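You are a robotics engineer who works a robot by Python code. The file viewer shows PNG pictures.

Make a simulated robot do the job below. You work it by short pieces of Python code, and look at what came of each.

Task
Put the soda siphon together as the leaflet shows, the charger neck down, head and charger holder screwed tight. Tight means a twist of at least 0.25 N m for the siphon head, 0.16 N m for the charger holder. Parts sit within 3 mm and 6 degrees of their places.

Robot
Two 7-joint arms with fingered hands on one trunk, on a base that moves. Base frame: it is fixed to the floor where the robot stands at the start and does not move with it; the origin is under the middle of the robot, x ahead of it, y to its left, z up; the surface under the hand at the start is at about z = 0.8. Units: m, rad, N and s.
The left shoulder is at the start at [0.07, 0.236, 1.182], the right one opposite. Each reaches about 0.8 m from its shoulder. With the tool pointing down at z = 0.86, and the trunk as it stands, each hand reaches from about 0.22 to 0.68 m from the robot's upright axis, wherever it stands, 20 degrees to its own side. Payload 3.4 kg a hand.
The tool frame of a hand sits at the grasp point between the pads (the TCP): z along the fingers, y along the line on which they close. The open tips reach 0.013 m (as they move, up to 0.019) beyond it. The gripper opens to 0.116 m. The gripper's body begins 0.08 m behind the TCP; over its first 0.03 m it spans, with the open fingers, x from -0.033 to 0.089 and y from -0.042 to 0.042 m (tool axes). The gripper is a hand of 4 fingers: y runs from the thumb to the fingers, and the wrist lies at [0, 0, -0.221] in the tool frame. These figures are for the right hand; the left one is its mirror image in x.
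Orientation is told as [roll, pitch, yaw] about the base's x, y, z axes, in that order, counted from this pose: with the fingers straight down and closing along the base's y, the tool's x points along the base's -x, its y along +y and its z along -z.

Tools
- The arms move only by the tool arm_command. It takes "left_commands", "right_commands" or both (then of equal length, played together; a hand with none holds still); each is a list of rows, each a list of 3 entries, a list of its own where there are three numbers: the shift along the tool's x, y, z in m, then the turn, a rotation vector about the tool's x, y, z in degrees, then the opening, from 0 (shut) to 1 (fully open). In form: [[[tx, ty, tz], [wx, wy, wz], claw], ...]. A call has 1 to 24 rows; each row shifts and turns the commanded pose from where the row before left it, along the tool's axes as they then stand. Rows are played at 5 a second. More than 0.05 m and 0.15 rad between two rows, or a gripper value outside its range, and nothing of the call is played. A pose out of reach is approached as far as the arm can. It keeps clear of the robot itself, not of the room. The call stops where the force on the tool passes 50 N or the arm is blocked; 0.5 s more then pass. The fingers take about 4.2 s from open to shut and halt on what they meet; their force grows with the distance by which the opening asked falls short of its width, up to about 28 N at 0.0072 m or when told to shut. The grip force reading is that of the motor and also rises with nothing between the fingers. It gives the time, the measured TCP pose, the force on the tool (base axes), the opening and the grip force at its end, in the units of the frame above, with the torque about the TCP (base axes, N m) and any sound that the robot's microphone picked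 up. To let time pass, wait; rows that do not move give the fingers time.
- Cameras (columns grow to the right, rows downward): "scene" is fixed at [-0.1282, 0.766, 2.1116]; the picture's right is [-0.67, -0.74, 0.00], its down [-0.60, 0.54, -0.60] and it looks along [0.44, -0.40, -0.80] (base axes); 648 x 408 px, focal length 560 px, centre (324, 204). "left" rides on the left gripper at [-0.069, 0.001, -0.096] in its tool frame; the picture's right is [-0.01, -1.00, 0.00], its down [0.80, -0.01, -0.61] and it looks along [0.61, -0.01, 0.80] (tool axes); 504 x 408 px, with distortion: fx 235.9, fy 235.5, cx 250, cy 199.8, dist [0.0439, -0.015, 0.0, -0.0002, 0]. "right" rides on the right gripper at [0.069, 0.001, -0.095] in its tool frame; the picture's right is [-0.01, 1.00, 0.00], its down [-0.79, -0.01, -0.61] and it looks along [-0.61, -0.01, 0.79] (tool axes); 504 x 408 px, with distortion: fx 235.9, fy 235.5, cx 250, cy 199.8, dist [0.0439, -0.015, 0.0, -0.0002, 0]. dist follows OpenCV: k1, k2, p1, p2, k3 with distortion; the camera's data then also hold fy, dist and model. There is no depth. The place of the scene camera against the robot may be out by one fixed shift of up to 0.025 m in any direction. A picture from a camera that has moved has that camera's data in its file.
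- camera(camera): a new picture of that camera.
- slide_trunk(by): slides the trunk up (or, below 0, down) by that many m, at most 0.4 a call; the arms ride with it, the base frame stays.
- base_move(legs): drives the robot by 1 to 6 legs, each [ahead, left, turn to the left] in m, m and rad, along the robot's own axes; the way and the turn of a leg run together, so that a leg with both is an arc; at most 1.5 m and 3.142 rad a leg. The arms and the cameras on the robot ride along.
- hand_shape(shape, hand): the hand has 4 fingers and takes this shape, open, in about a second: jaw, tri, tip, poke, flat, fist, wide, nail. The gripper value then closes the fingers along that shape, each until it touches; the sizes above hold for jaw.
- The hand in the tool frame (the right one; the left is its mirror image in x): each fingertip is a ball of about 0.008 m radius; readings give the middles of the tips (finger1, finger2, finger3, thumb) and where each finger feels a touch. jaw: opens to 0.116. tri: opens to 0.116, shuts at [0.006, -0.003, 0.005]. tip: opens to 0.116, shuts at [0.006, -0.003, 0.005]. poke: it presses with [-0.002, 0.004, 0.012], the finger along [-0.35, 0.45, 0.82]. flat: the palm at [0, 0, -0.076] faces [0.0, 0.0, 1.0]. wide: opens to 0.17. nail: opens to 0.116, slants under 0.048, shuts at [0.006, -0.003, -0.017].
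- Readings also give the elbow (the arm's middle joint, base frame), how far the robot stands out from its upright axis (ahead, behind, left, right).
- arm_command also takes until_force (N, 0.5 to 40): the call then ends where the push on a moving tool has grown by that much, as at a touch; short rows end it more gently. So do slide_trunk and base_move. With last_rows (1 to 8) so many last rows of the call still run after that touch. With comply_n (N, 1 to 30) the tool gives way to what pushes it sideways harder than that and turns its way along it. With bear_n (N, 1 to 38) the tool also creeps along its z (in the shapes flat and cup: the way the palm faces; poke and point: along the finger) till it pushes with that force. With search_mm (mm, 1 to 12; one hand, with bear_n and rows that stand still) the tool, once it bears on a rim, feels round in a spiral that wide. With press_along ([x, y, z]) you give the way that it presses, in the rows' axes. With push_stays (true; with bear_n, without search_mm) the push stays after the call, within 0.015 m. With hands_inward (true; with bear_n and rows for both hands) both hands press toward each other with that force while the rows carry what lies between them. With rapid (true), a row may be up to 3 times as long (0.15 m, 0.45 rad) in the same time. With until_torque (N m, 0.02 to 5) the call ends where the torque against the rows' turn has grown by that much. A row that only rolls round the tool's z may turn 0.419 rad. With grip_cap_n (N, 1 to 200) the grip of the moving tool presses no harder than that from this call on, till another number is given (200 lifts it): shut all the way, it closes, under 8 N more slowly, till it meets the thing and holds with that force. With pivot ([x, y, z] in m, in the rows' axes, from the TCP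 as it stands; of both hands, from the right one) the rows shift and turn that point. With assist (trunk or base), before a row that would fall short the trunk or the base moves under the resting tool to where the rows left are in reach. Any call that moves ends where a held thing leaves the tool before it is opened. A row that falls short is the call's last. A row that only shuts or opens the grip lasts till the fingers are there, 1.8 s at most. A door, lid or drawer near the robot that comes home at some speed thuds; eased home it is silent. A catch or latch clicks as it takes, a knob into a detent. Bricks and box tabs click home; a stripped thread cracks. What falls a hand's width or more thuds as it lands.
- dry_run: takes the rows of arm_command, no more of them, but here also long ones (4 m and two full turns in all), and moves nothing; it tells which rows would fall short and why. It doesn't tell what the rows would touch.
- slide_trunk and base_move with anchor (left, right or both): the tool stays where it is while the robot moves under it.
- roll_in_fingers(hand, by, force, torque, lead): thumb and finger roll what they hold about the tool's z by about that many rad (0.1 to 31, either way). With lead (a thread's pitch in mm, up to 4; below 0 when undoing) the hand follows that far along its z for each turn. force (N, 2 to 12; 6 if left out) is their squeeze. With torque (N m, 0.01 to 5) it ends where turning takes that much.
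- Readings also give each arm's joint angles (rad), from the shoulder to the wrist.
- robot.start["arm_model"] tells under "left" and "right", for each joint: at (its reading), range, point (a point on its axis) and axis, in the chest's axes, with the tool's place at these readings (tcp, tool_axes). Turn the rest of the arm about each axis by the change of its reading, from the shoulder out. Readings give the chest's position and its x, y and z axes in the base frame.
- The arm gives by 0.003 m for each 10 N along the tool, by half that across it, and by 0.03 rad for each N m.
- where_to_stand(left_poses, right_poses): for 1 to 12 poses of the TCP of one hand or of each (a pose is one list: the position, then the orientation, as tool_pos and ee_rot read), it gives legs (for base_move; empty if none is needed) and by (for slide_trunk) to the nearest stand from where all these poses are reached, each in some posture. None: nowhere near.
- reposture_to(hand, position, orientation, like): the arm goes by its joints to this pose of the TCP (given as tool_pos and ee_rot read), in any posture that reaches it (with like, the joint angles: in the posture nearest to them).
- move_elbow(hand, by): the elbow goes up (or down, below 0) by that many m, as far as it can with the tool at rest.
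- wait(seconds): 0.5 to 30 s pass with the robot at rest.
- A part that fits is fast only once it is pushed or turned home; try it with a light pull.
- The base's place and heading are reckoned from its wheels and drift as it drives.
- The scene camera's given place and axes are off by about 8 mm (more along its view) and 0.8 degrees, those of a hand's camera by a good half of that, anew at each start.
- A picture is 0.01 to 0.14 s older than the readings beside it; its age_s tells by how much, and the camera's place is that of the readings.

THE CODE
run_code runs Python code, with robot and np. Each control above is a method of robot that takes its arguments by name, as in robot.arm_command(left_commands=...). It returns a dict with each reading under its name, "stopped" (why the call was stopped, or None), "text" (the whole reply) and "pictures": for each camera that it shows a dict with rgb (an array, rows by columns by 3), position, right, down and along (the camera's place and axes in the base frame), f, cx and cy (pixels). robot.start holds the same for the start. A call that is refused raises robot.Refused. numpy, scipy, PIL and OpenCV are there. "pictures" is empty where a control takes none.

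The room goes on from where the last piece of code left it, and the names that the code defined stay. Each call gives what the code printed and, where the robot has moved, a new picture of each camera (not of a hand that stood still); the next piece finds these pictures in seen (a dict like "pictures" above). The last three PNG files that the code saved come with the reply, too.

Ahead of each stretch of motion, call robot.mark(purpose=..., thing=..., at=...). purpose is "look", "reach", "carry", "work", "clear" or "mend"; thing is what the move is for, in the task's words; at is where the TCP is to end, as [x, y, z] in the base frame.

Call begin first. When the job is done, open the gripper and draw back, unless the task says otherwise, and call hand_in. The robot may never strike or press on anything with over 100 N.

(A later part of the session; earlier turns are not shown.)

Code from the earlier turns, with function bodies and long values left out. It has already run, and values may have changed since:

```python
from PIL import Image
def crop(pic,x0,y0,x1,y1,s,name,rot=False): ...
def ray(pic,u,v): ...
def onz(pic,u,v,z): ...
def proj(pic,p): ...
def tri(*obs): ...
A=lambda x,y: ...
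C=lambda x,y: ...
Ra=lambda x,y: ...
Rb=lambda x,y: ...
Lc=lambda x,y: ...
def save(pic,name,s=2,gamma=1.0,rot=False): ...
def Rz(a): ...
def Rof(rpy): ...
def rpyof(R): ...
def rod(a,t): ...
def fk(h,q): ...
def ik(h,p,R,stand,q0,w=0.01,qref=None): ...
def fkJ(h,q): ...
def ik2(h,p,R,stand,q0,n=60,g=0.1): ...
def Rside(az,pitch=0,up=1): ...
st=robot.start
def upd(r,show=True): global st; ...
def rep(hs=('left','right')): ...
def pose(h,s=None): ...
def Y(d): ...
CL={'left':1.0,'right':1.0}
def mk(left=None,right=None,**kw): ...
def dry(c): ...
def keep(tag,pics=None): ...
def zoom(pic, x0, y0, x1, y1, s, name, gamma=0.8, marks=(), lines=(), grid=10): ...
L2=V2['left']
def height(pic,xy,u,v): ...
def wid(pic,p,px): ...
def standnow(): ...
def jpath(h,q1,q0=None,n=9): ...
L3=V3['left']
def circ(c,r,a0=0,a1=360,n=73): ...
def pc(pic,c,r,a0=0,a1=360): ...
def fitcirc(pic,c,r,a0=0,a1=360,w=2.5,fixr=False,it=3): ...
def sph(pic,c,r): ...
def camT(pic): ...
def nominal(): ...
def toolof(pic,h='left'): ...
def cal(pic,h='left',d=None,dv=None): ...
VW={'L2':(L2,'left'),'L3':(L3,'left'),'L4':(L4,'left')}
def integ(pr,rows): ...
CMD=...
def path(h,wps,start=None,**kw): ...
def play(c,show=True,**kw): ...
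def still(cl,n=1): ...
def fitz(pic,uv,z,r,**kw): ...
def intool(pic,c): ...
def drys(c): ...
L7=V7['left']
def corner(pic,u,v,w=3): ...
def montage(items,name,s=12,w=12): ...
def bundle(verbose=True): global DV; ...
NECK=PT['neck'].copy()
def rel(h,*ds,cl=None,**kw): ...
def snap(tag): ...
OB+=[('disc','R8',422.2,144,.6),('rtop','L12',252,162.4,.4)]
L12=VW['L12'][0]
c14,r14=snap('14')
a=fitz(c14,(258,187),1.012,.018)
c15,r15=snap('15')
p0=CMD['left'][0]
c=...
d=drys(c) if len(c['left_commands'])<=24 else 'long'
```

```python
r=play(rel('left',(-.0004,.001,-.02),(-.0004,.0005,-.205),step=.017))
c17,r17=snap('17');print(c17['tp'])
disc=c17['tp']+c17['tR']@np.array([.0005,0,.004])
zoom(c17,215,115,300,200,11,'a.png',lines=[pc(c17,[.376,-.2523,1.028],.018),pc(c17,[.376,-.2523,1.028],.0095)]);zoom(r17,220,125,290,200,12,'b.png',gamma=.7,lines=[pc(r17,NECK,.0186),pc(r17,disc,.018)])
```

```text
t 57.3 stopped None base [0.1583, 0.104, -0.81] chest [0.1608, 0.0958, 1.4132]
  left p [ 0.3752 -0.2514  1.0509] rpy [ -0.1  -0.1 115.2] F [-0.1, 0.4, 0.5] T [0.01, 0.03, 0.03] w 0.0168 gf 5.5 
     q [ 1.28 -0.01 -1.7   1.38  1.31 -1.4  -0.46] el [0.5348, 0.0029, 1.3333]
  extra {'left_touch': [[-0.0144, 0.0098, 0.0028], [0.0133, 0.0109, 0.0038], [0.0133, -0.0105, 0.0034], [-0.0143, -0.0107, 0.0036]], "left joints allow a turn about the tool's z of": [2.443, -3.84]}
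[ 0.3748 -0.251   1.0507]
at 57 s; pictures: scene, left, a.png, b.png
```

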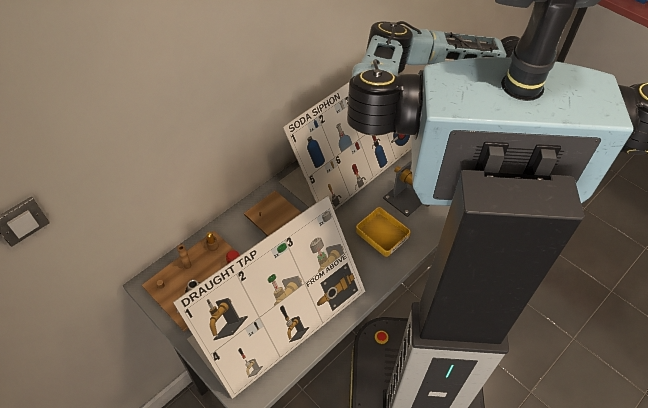

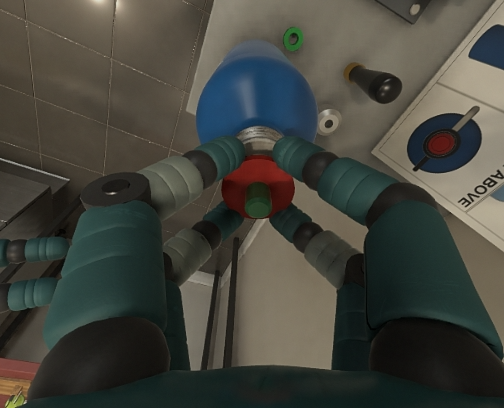

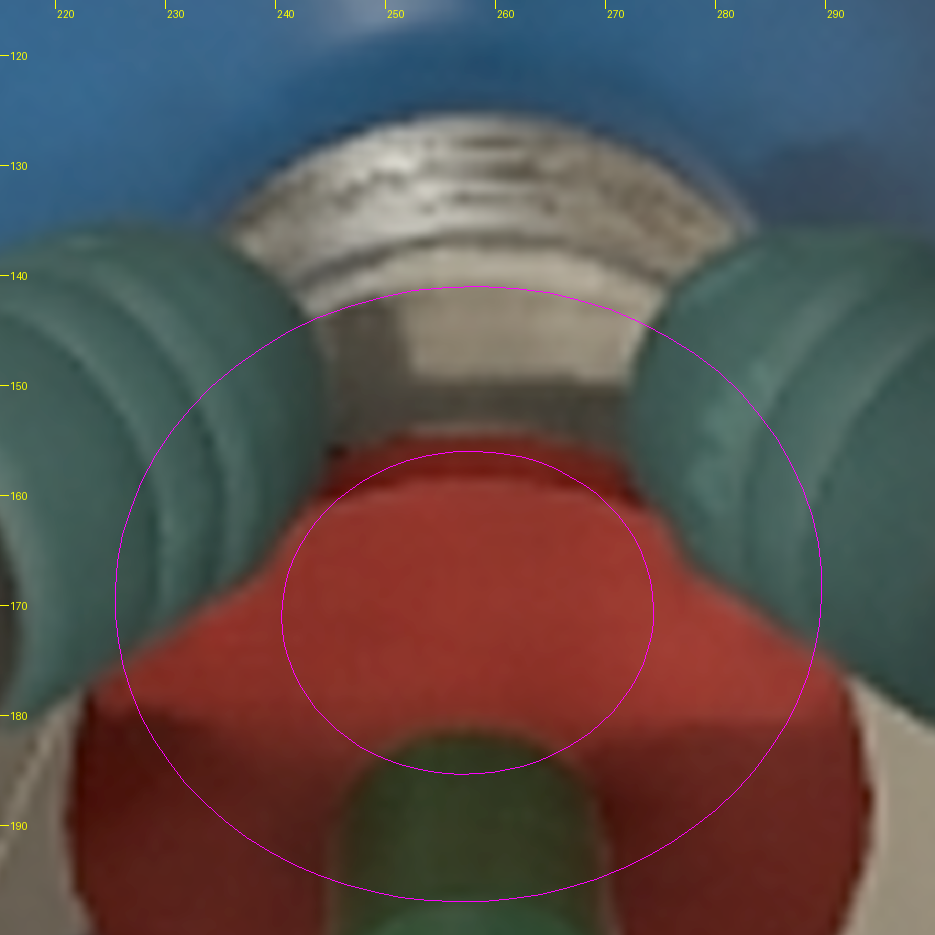

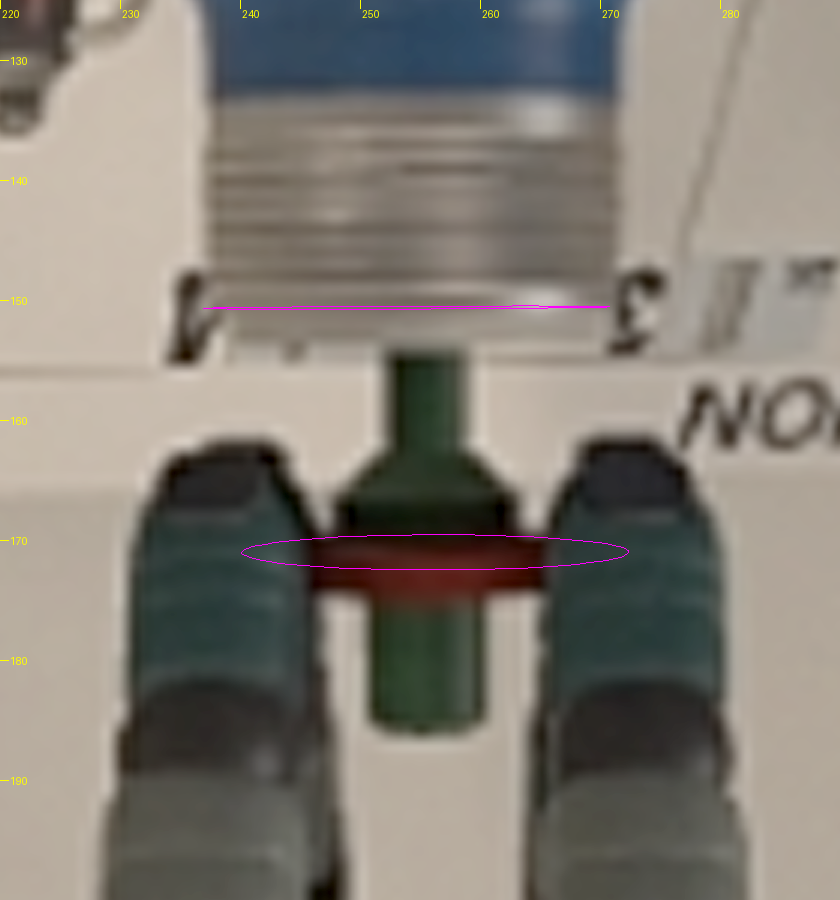

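```python
r=play(rel('left',(.0006,-.0009,-.004),(.0006,-.0009,-.0135),step=.003),until_force=3)
robot.mark(purpose='clear',thing='riser tube of the soda siphon',at=[0.386,-0.243,1.11])
rows=[[[0,0,.001],[0,0,0],.18],[[0,0,0],[0,0,0],.3]]
s=integ(CMD['left'],rows);CL['left']=.33
rows+=path('left',[(s[0]+[0,0,.03],None,.42),(s[0]+[.01,.01,.07],None,.55)],start=s,step=.02)
r=play({'left_commands':rows})
c18,r18=snap('18');zoom(r18,220,115,290,185,12,'b.png',gamma=.8,lines=[pc(r18,NECK,.0186)])
a=fitcirc(c18,[.376,-.2523,1.031],.018);print(a)
u,v=a[2];zoom(c18,int(u)-40,int(v)-40,int(u)+40,int(v)+40,10,'a.png',lines=[pc(c18,a[0],a[1])])
```

```text
t 59.1 stopped None base [0.1583, 0.104, -0.81] chest [0.1607, 0.0957, 1.4132]
  left p [ 0.3761 -0.2528  1.0364] rpy [ -0.2  -0.1 115.2] F [0.2, 0.2, -0.1] T [0.02, -0.01, 0.0] w 0.0174 gf 7.4 
     q [ 1.26 -0.02 -1.71  1.34  1.29 -1.38 -0.48] el [0.5327, 0.002, 1.3275]
  extra {'left_touch': [[-0.0141, 0.0109, 0.0042], [0.0135, 0.0111, 0.0042], [0.0137, -0.011, 0.0039], [-0.0138, -0.01, 0.0026]], "left joints allow a turn about the tool's z of": [2.443, -3.84]}
t 61.5 stopped None base [0.1583, 0.104, -0.81] chest [0.1624, 0.0972, 1.4115]
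  left p [ 0.387  -0.2438  1.1059] rpy [ -0.1  -0.1 115.2] F [0.2, -1.3, 0.3] T [-0.02, 0.01, -0.02] w 0.0626 gf 0.0 
     q [ 1.38  0.06 -1.63  1.51  1.38 -1.49 -0.44] el [0.557, 0.0115, 1.355]
  extra {"left joints allow a turn about the tool's z of": [2.443, -3.491]}
(array([ 0.3756, -0.2517,  1.031 ]), np.float64(0.018080899965667713), array([237.2003, 137.5802]), np.float64(0.00013303439298260195))
at 61 s; pictures: scene, left, b.png, a.png
```

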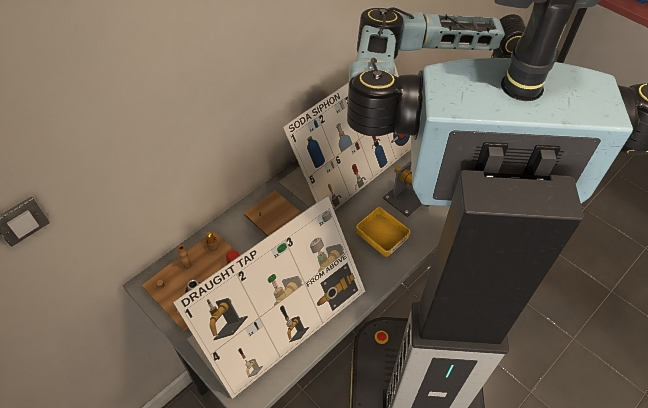

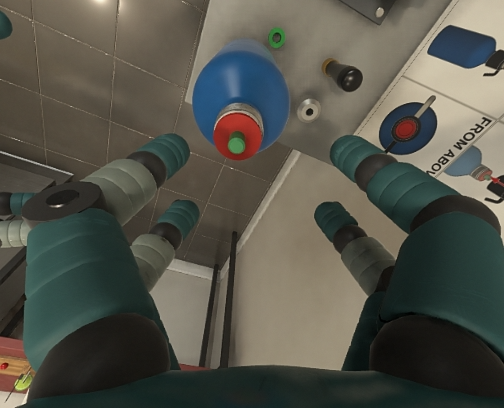

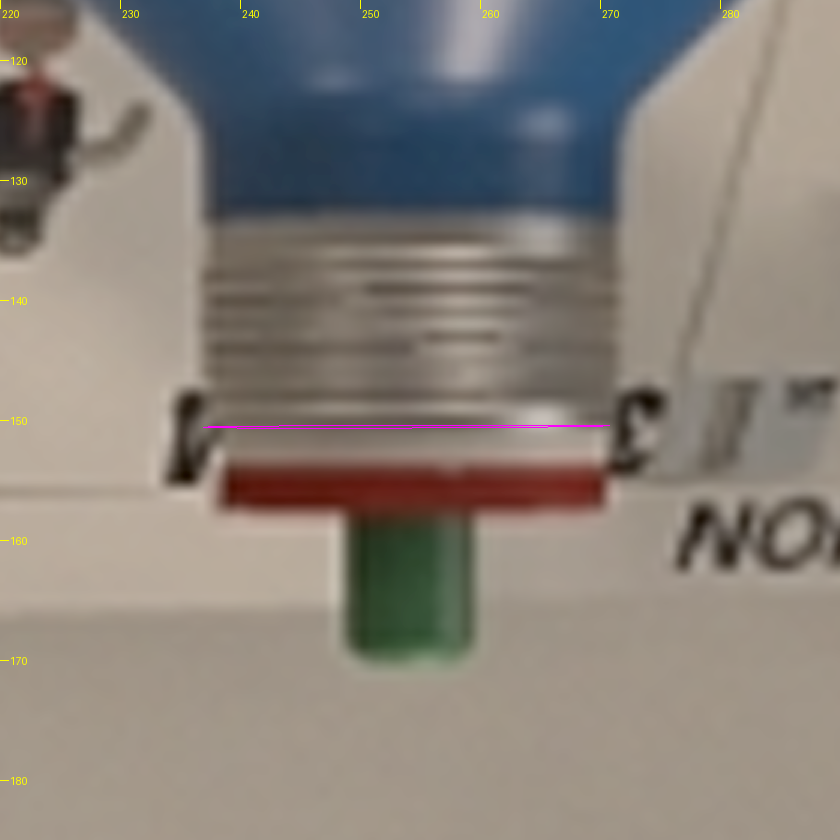

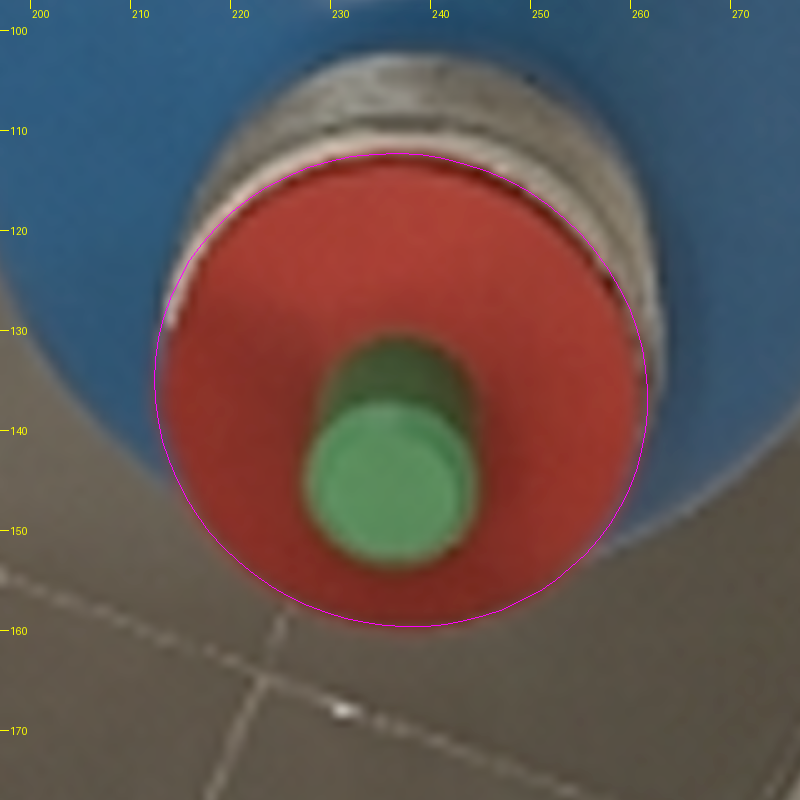

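```python
h0=tri((cal(L2),264.6,191),(cal(L12),338.7,23))[0];print(h0)
for v in ('L2','L12','L15'):
    c=cal(VW[v][0]);a=fitcirc(c,h0,.0095);print(v,a);OB.append(('head',v,*a[2],.4))
OB+=[('bc2','L15',303.7,131,.5)]
PT=bundle(False);HD=PT['head'];print(HD)
prof=[(.0,.0095),(0,.013),(-.021,.017),(-.033,.024),(.811-HD[2],.024)]
ims=[]
for v in ('L2','L7','L15','L12'):
    c=cal(VW[v][0],dv=DV[v]);u,w=proj(c,HD-[0,0,.035]);zoom(c,int(u)-55,int(w)-40,int(u)+55,int(w)+40,7,'/tmp/t.png',gamma=.6,lines=[pc(c,HD+[0,0,z],r) for z,r in prof]);ims.append(np.array(Image.open('/tmp/t.png')))
Image.fromarray(np.vstack([np.hstack(ims[:2]),np.hstack(ims[2:])])).save('a.png')
print('lever tip',tri((cal(L2),263,150),(cal(L7),403,10)),'spout',tri((cal(L3),294,18),(cal(L12),365,52)))
c=mk(left=[((.56,-.06,1.13),Y(-195),.55),((.655,.15,1.13),Y(-150),.55),((.65,.38,1.08),Y(-110),.55),((.605,.555,1.0),Y(-89),.55),((*HD[:2],.93),Y(-89),.55)],step=.048,rstep=.147);print(len(c['left_commands']))
print(drys(mk(left=[((.56,-.06,1.13),Y(-195),.55),((.655,.15,1.13),Y(-150),.55),((.65,.38,1.08),Y(-110),.55),((.605,.555,1.0),Y(-89),.55),((*HD[:2],.93),Y(-89),.55),((*HD[:2],.833),Y(-89),.55)],n=24)))
```

```text
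[0.598  0.5632 0.8861]
L2 (array([0.5976, 0.5639, 0.8861]), np.float64(0.009007674655228332), array([264.7663, 191.2693]), np.float64(0.00017222892363607904))
L12 (array([0.5984, 0.5636, 0.8861]), np.float64(0.00963133486022635), array([338.793 ,  23.5038]), np.float64(6.841451756440901e-05))
L15 (array([0.5984, 0.5655, 0.8861]), np.float64(0.0095656431196757), array([327.5113,  17.6726]), np.float64(8.793480695288517e-05))
cost 22.0610743086801 
L [ 0.003   0.0032  0.0037 -0.0053  0.001  -0.0037] [0.0006 0.0004 0.0008 0.0024 0.0023 0.0031] 
R [ 0.0061  0.0007 -0.0105 -0.0018  0.0018 -0.0046] [0.0006 0.0005 0.0006 0.0021 0.0027 0.003 ]
[0.5974 0.5651 0.8836]
lever tip (array([0.6024, 0.4985, 0.8476]), [0.0005, 0.0005]) spout (array([0.5939, 0.6259, 0.8224]), [0.0004, 0.0004])
26
['every row is in reach']
at 61 s; pictures: scene, t.png, a.png
```

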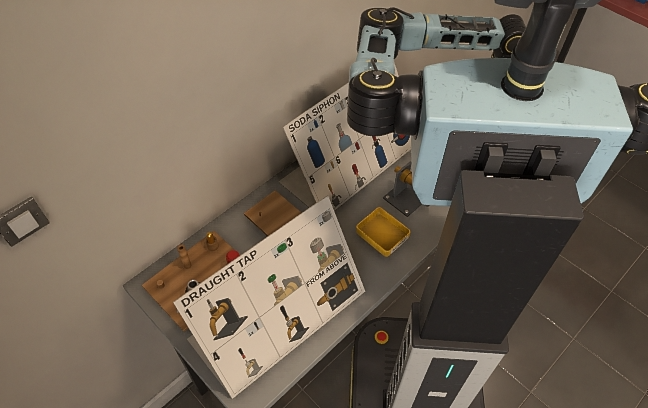

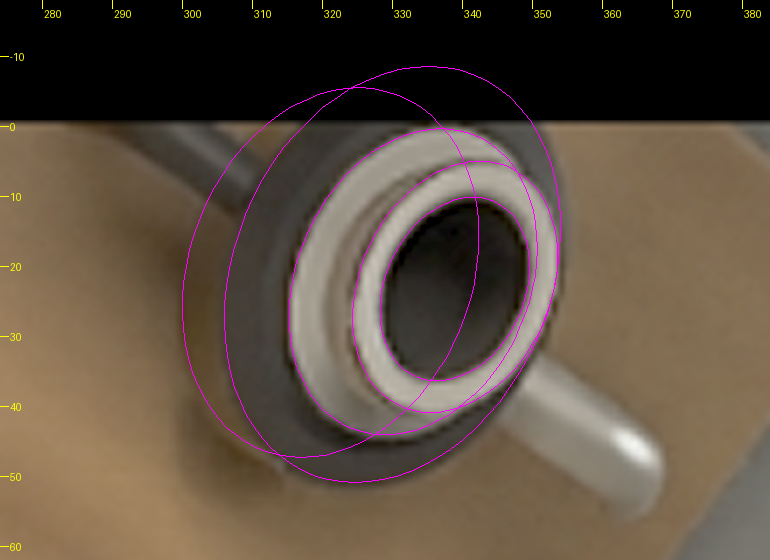

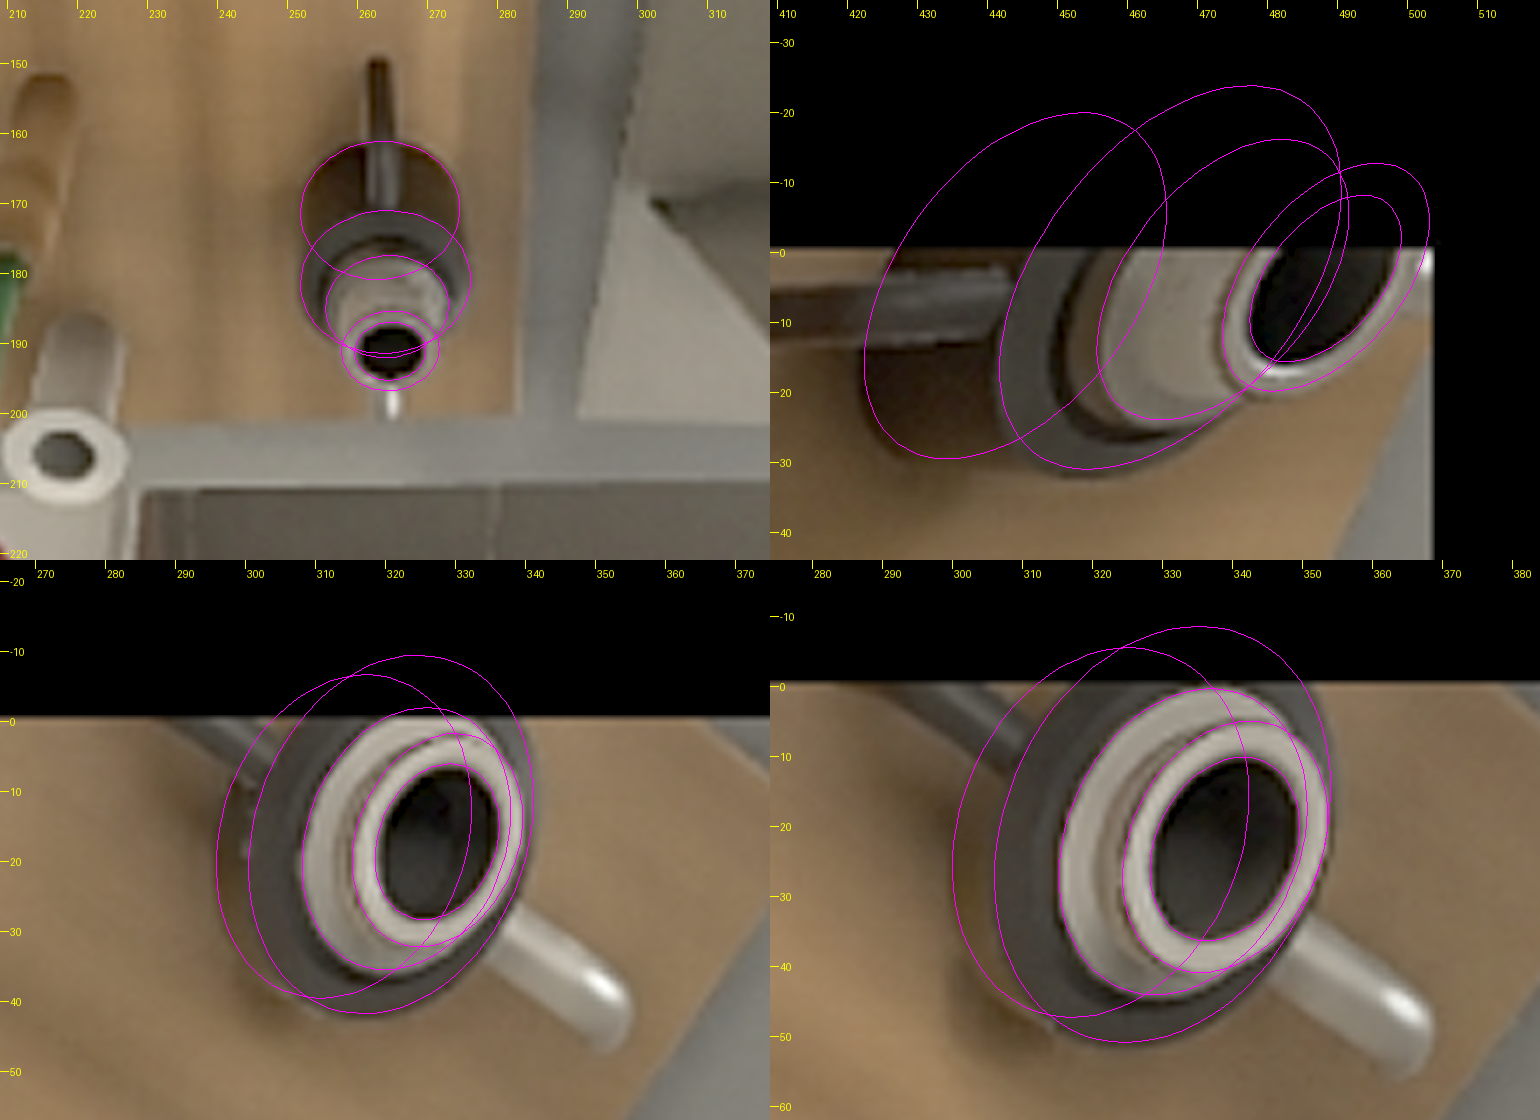

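```python
robot.mark(purpose='reach',thing='siphon head',at=[0.5974,0.565,0.84])
c=mk(left=[((.56,-.06,1.13),Y(-195),.55),((.655,.15,1.13),Y(-150),.55),((.65,.38,1.08),Y(-110),.55),((.602,.555,.985),Y(-87),.55)],step=.046,rstep=.14)
print(len(c['left_commands']));d=drys(c) if len(c['left_commands'])<=24 else None;print(d)
if d in (None,['every row is in reach']):
    play(c)
    c19,r19=snap('19');print(c19['tp']);a=fitcirc(c19,HD,.0095);print(a)
    u,w=proj(c19,HD-[0,0,.035]);zoom(c19,int(u)-55,int(w)-70,int(u)+55,int(w)+55,8,'a.png',gamma=.6,lines=[pc(c19,a[0]+[0,0,z],r) for z,r in prof])
```

```text
23
['every row is in reach']
t 67.4 stopped None base [0.1583, 0.104, -0.81] chest [0.1607, 0.0991, 1.4125]
  left p [0.6025 0.5571 0.9853] rpy [  0.    0.1 -86.7] F [0.2, 0.0, -1.1] T [0.01, 0.03, 0.0] w 0.0633 gf 0.0 
     q [ 1.38  2.36 -2.3   1.52  1.84 -0.73 -0.15] el [0.4064, 0.486, 1.4275]
  extra {"left joints allow a turn about the tool's z of": [2.793, -3.665]}
[0.6019 0.5574 0.9854]
(array([0.5966, 0.565 , 0.8836]), np.float64(0.009491959504728453), array([260.4406, 129.6288]), np.float64(7.532301529456376e-05))
at 67 s; pictures: scene, left, a.png
```

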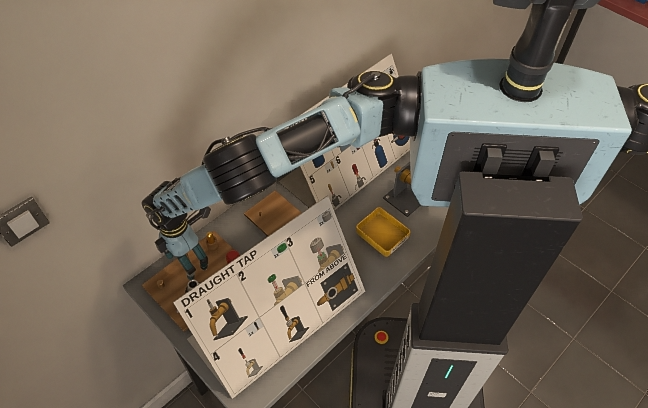

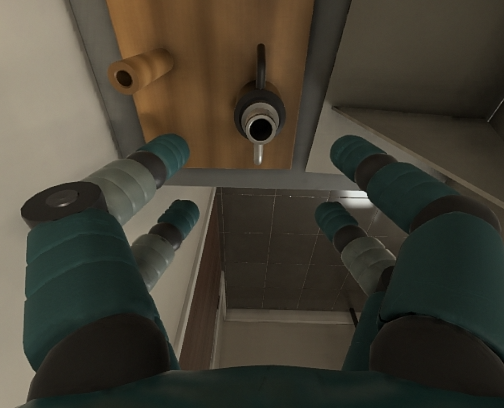

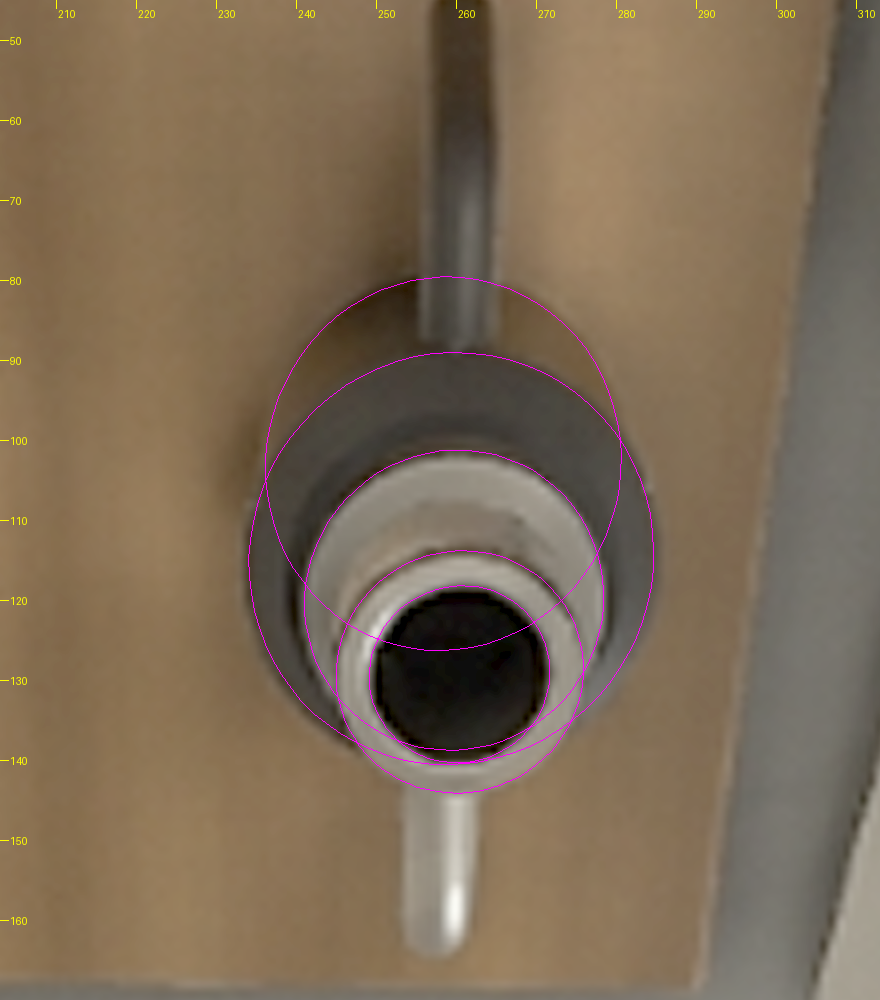

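```python
c=mk(left=[((.597,.5645,.91),Y(-87),.5),((.597,.5648,.839),Y(-87),.46)],step=.02)
d=drys(c);print(d)
if d==['every row is in reach']:
    play(c)
    c20,r20=snap('20');print(c20['tp']);a=fitcirc(c20,HD,.0095,w=4);print(a,intool(c20,a[0]))
    a2=fitz(c20,a[2],HD[2],.0095);print(intool(c20,a2[0]))
    zoom(c20,160,70,350,300,5,'a.png',gamma=.6,lines=[pc(c20,a[0]+[0,0,z],r) for z,r in prof])
```

```text
['every row is in reach']
t 69.6 stopped None base [0.1583, 0.104, -0.81] chest [0.1609, 0.099, 1.4128]
  left p [0.5975 0.5647 0.8399] rpy [ -0.1  -0.1 -86.9] F [-0.5, 0.0, -0.5] T [0.0, 0.01, -0.01] w 0.0538 gf 0.1 
     q [ 2.24  2.49 -2.56  0.91  1.41 -0.86 -0.39] el [0.4057, 0.4452, 1.2659]
  extra {"left joints allow a turn about the tool's z of": [2.618, -3.316]}
[0.5969 0.5653 0.8405]
(array([0.5975, 0.5638, 0.8836]), np.float64(0.009520229306018776), array([258.7757, 264.0361]), np.float64(4.1370780793617036e-05)) [-0.0016  0.0006 -0.0431]
[-0.0017  0.0006 -0.0432]
at 70 s; pictures: scene, left, a.png
```

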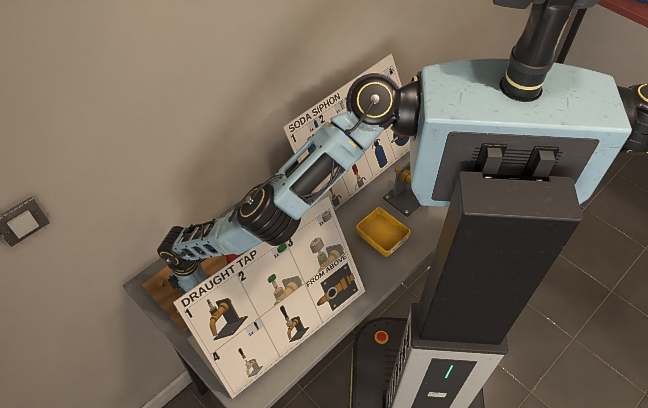

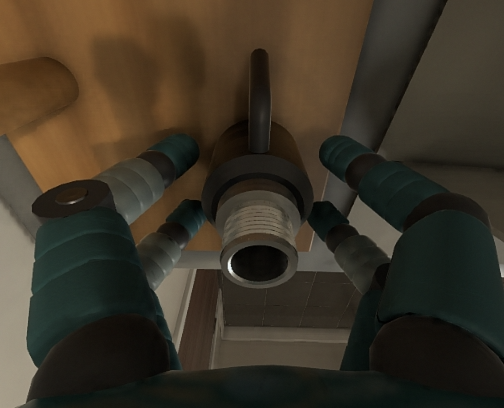

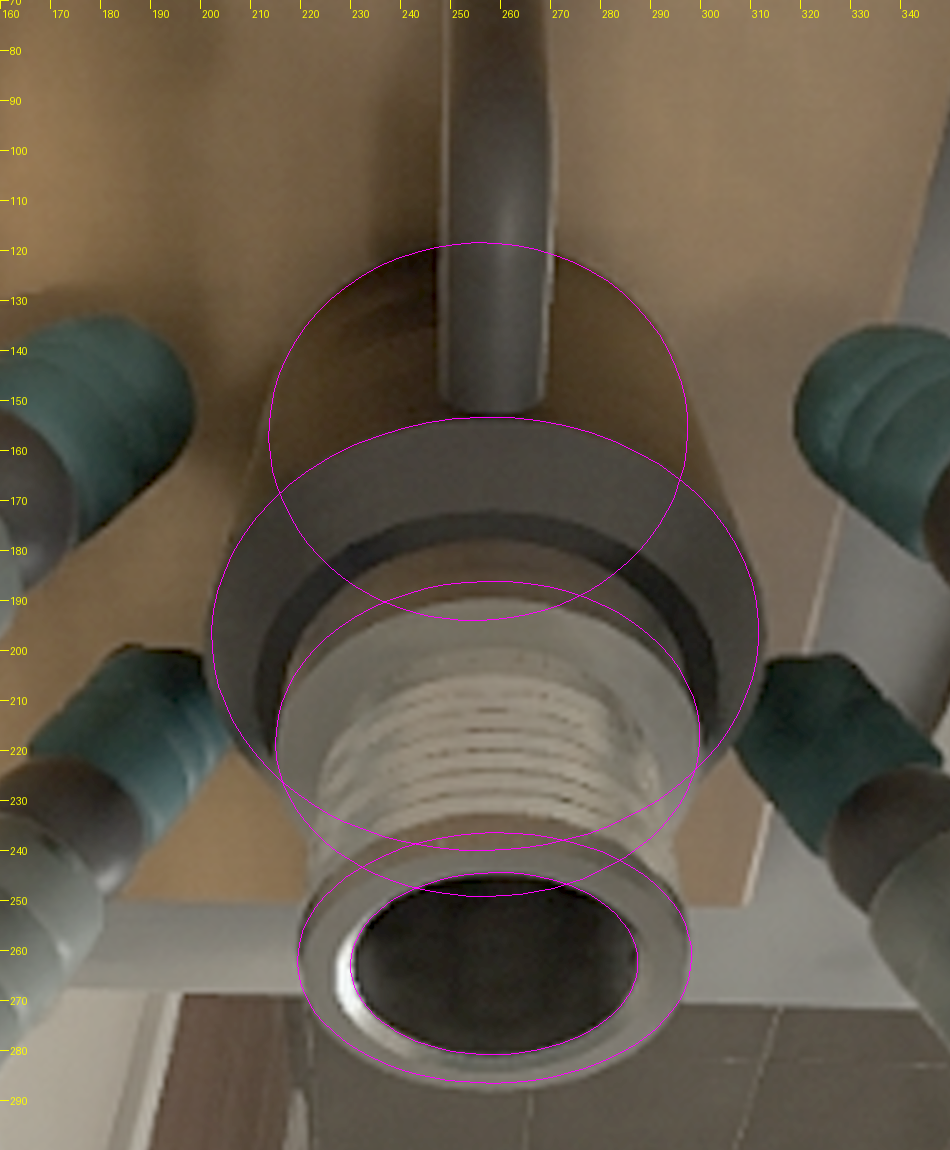

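```python
r=play({'left_commands':[[[-.001,.0005,0],[0,0,0],.4]]+still(0,2)},grip_cap_n=18);print(st['left_fingertips'])
c21,r21=snap('21');a2=fitz(c21,(258.8,264),HD[2],.0095,w=4);print(intool(c21,a2[0]))
zoom(c21,160,70,350,300,5,'a.png',gamma=.6,lines=[pc(c21,a2[0]+[0,0,z],r) for z,r in prof])
```

```text
t 71.4 stopped None base [0.1583, 0.104, -0.81] chest [0.1608, 0.0991, 1.4128]
  left p [0.598  0.5646 0.8399] rpy [ -0.1   0.1 -86.8] F [0.4, 0.3, 0.7] T [0.0, -0.03, -0.01] w 0.0327 gf 12.5 
     q [ 2.24  2.49 -2.56  0.92  1.41 -0.85 -0.38] el [0.4057, 0.4452, 1.2659]
  extra {'left_mean force': [-0.14, 0.23, 0.02], 'left_touch': [[-0.0158, 0.0203, 0.0051], [0.0147, 0.0184, 0.005], [0.0152, -0.0179, 0.0049], [-0.0154, -0.0193, 0.0043]], 'right_mean force': [-0.34, -0.24, -0.2], "left joints allow a turn about the tool's z of": [2.618, -3.316]}
[[-0.0193, 0.0223, 0.004], [0.0191, 0.0224, 0.0041], [0.0189, -0.0223, 0.0049], [-0.0189, -0.0234, 0.0043]]
[-0.0012  0.     -0.0439]
at 71 s; pictures: scene, left, a.png
```

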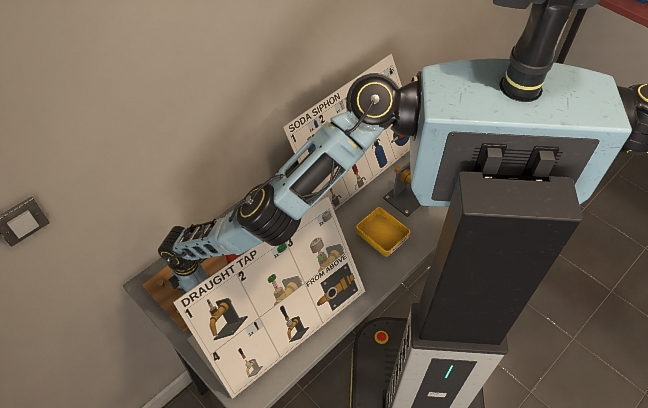

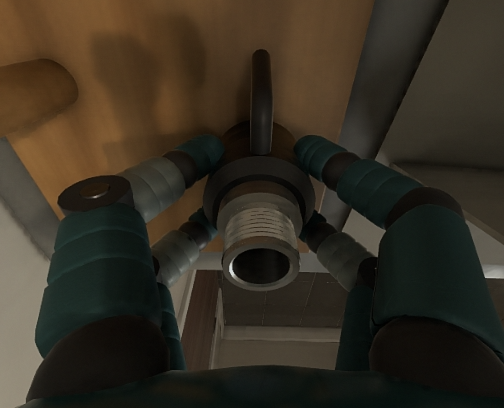

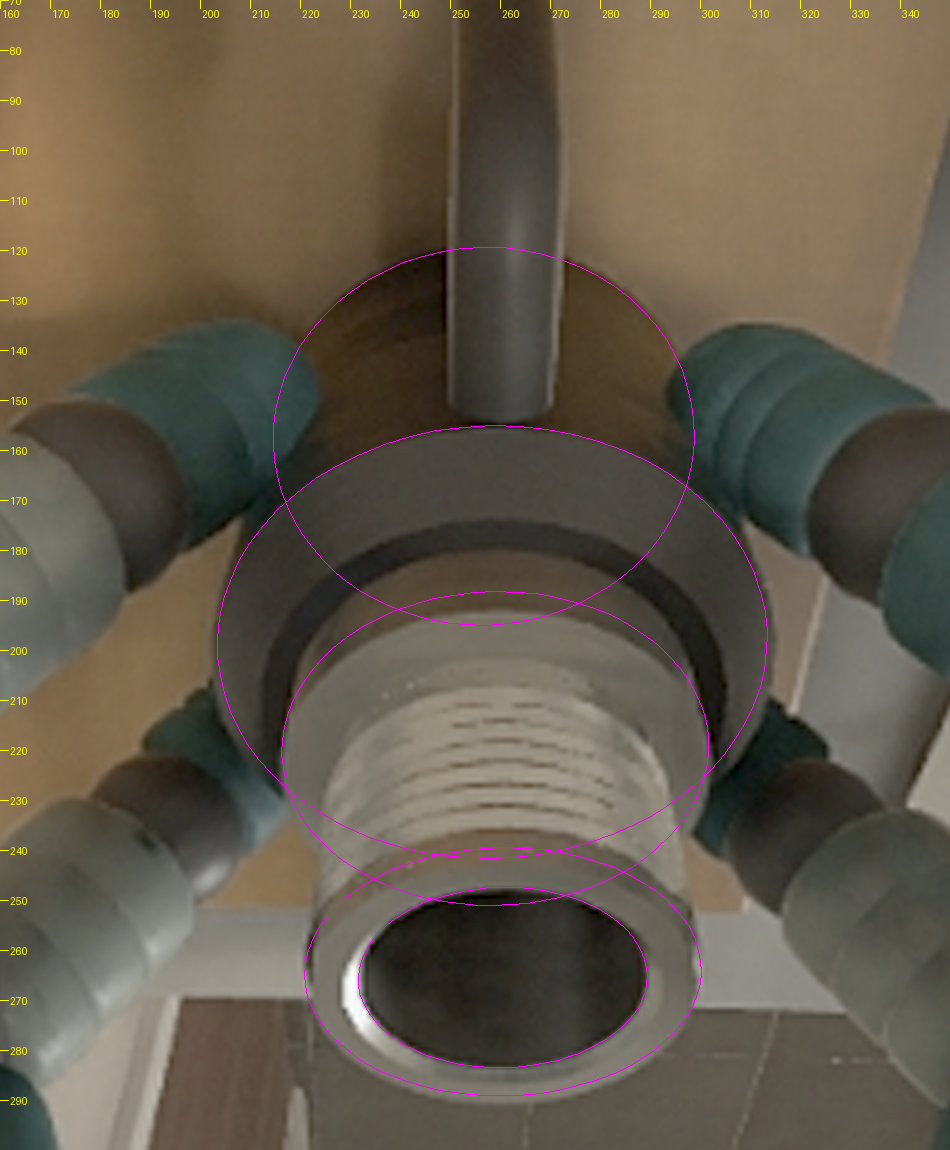

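```python
robot.mark(purpose='carry',thing='siphon head',at=[0.3765,-0.253,1.052])
p0=CMD['left'][0]
W=[(p0+[0,0,.06],Y(-87)),((.625,.55,1.01),Y(-87)),((.668,.38,1.10),Y(-87)),((.65,.15,1.14),Y(-85)),((.56,-.06,1.14),Y(-75)),((.395,-.238,1.115),Y(-60)),((.3765,-.253,1.085),Y(-58))]
d=drys(mk(left=W,n=24));print(d)
if d==['every row is in reach']:
    c=mk(left=W,step=.044);print(len(c['left_commands']));play(c)
    c22,r22=snap('22');print(c22['tp'])
    a2=fitz(c22,(260,267),c22['tp'][2]+.044,.0095,w=4);print(intool(c22,a2[0]))
    hb=c22['tp']+c22['tR']@np.array([-.0007,0,.029])
    zoom(r22,190,125,320,245,8,'b.png',gamma=.7,lines=[pc(r22,NECK,.0186),pc(r22,hb,.0243)])
    zoom(c22,200,70,320,180,8,'a.png',lines=[pc(c22,NECK,.0186),pc(c22,hb,.0243)])
```

```text
['every row is in reach']
28
t 79.1 stopped None base [0.1583, 0.104, -0.81] chest [0.1612, 0.0944, 1.4117]
  left p [ 0.3753 -0.2533  1.0848] rpy [  0.1  -0.1 -58. ] F [0.3, -0.2, -1.0] T [0.01, 0.01, -0.03] w 0.0318 gf 17.5 
     q [ 1.18  0.01 -1.48  1.43  1.17 -1.59  2.77] el [0.5362, 0.0094, 1.31]
  extra {'left_touch': [[-0.0154, 0.0189, 0.0046], [0.015, 0.0178, 0.0059], [0.0154, -0.0179, 0.0045], [-0.0161, -0.0186, 0.004]], "left joints allow a turn about the tool's z of": [5.76, -0.524]}
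[ 0.3764 -0.2537  1.0864]
[-0.0007  0.0002 -0.0437]
at 79 s; pictures: scene, left, b.png, a.png
```

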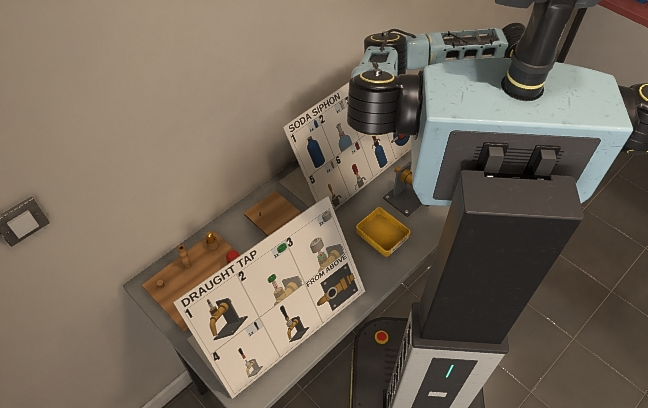

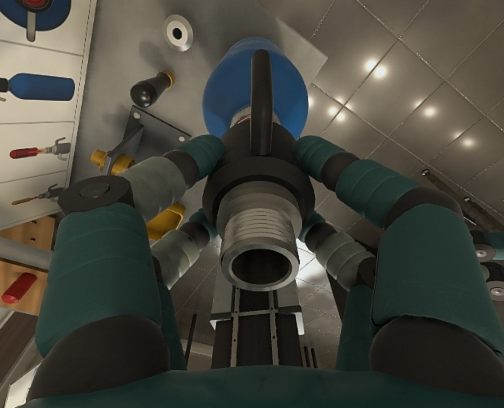

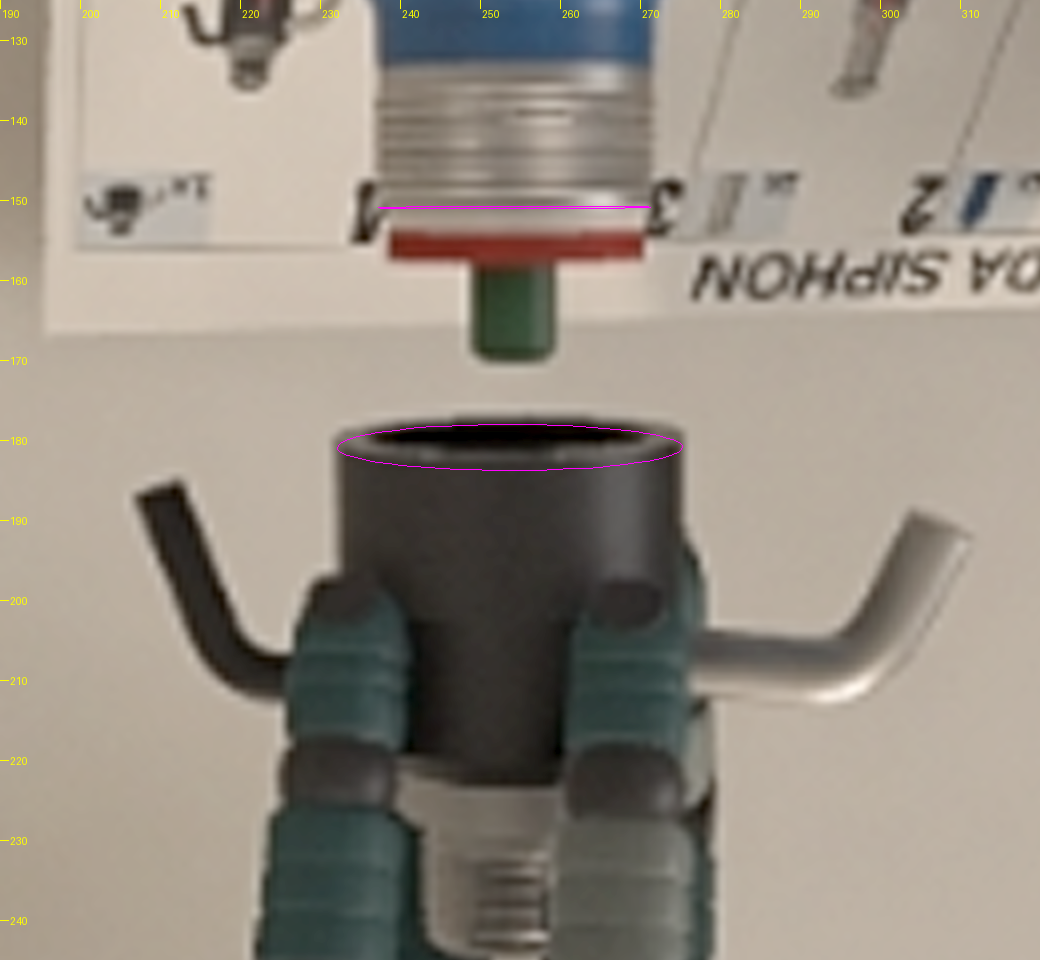

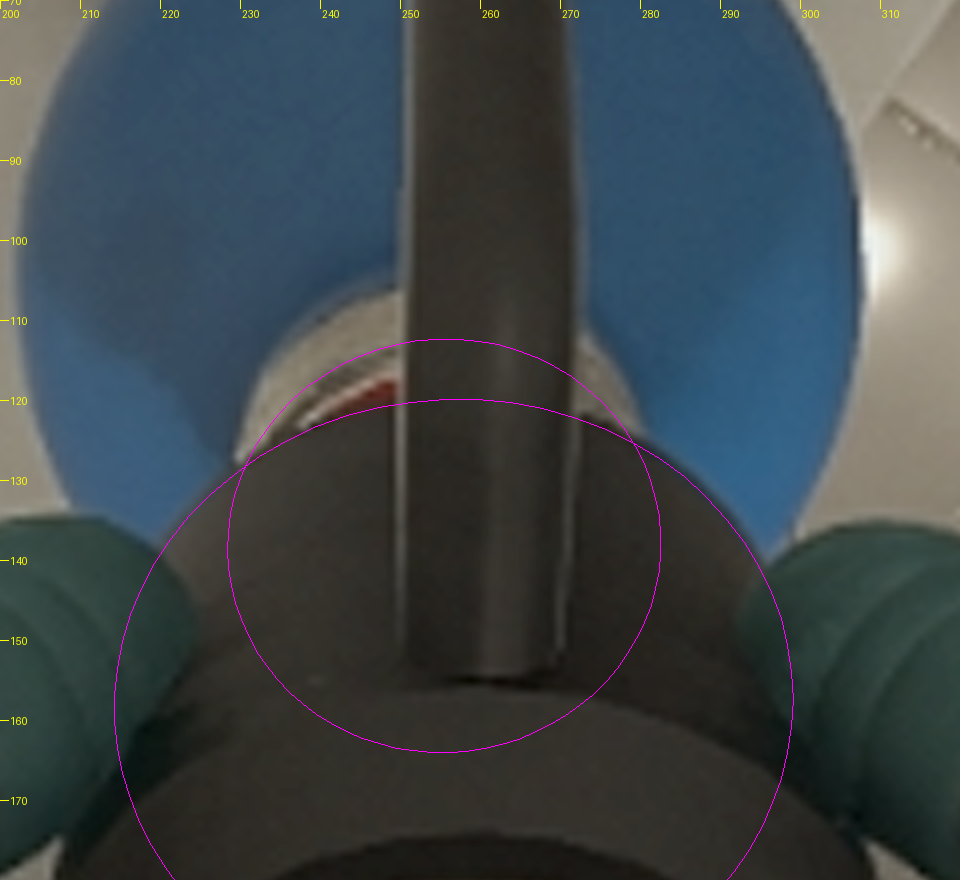

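```python
r=play(rel('left',(0,.0003,-.005),(0,.0003,-.05),step=.0035),until_force=3)
c23,r23=snap('23');print(c23['tp'])
a2=fitz(c23,(260,267),c23['tp'][2]+.044,.0095,w=4);print(intool(c23,a2[0]))
hb=c23['tp']+c23['tR']@np.array([-.0007,0,.029]);print(hb)
zoom(r23,190,0,320,215,5,'b.png',gamma=.7,lines=[pc(r23,NECK,.0186),pc(r23,hb,.0243)]+[pc(r23,[*NECK[:2],z],.05) for z in (.96,.92,.88)])
```

```text
resync left [-0.0004  0.0003  0.0095] stopped in row 15 (left hand): the force on the tool changed by as much as was asked; the commanded pose now lies on the row's line, as far along as the tool got
t 82.5 stopped stopped in row 15 (left hand): the force on the tool changed by as much as was asked; the commanded pose now lies on the row's line, as far along as the tool got base [0.1583, 0.104, -0.81] chest [0.1613, 0.0945, 1.4117]
  left p [ 0.3761 -0.2524  1.0445] rpy [  0.   -0.1 -57.9] F [-1.9, 2.0, -0.9] T [0.06, 0.04, 0.03] w 0.0318 gf 18.0 
     q [ 1.12 -0.   -1.52  1.37  1.12 -1.52  2.74] el [0.5265, 0.0145, 1.2968]
  extra {'left_touch': [[-0.0148, 0.0185, 0.0042], [0.0147, 0.0177, 0.0051], [0.0141, -0.0173, 0.0037], [-0.0151, -0.0192, 0.0041]], "left joints allow a turn about the tool's z of": [5.76, -0.524], 'stopped in row 15 (left hand)': "the force on the tool changed by as much as was asked; the commanded pose now lies on the row's line, as far along as the tool got"}
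[ 0.3766 -0.2532  1.0454]
[-0.0015  0.0001 -0.0442]
[ 0.3769 -0.2537  1.0164]
at 83 s; pictures: scene, left, b.png
```

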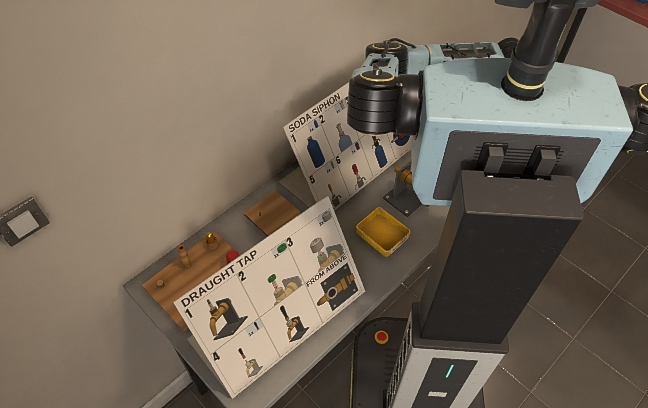

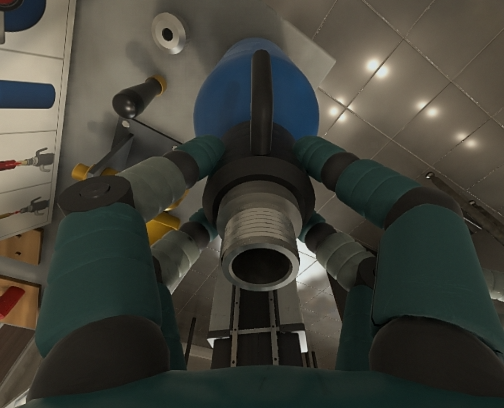

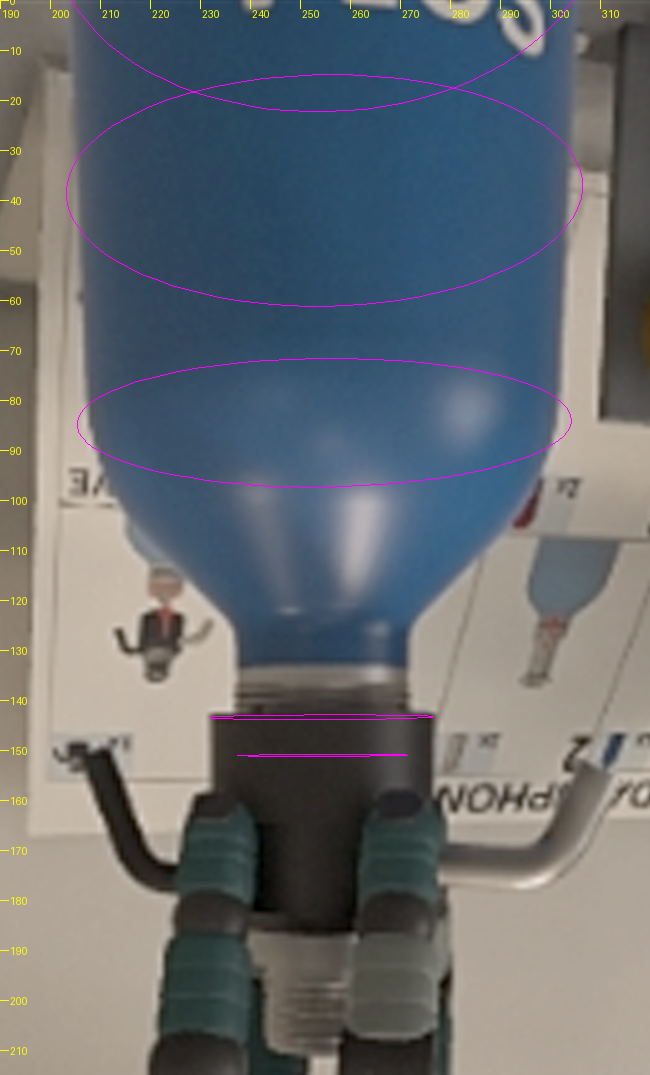

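```python
RG=Rside(np.radians(23),np.radians(15),-1)
pg=np.array([NECK[0],NECK[1],.91])-.004*RG[:,2]
robot.mark(purpose='reach',thing='soda siphon bottle',at=pg.tolist())
print(CMD['right'][0],r23['tp'])
off=CMD['right'][0]-r23['tp'];CMD['right']=(r23['tp']+off*.5,CMD['right'][1])
c=mk(right=[(pg-.09*RG[:,2]+[0,0,.01],RG,1),(pg-.04*RG[:,2],RG,1),(pg,RG,1)],step=.022)
d=drys(c);print(d)
if d==['every row is in reach']:
    play(c);rep(['left'])
    c24,r24=snap('24');print(r24['tp'],pg,intool(r24,[*NECK[:2],.91]))
    zoom(r24,0,0,504,408,2.5,'b.png',grid=50,lines=[pc(r24,[*NECK[:2],z],.047) for z in (.94,.91,.88)])
```

```text
[ 0.255 -0.312  1.045] [ 0.2525 -0.3132  1.0448]
['every row is in reach']
t 85.4 stopped None base [0.1583, 0.104, -0.81] chest [0.1623, 0.0952, 1.4133]
  right p [ 0.3703 -0.2534  0.9099] rpy [ -0.3 -74.9  23.2] F [-0.3, -1.0, 0.3] T [-0.02, 0.02, 0.03] w 0.1159 gf 0.0 
     q [ 0.74  0.69 -1.95  1.17  0.65  0.8  -1.36] el [0.0259, -0.3234, 1.238]
  extra {'left_touch': [[-0.0144, 0.0191, 0.0044], [0.0145, 0.0174, 0.0048], [0.0154, -0.0189, 0.004], [-0.0142, -0.0195, 0.0039]], "right joints allow a turn about the tool's z of": [4.538, -2.269]}
t 85.4 stopped None base [0.1583, 0.104, -0.81] chest [0.1623, 0.0952, 1.4133]
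  left p [ 0.3763 -0.2527  1.0446] rpy [  0.1   0.  -58. ] F [-0.6, 1.6, -1.6] T [0.07, 0.05, 0.0] w 0.0318 gf 18.2 
     q [ 1.12 -0.01 -1.52  1.36  1.12 -1.52  2.74] el [0.5271, 0.0146, 1.2957]
  extra {'left_touch': [[-0.0144, 0.0191, 0.0044], [0.0145, 0.0174, 0.0048], [0.0154, -0.0189, 0.004], [-0.0142, -0.0195, 0.0039]], "right joints allow a turn about the tool's z of": [4.538, -2.269]}
[ 0.3708 -0.2552  0.9114] [ 0.3731 -0.2552  0.911 ] [-0.0002 -0.0009  0.0062]
at 85 s; pictures: scene, right, b.png
```

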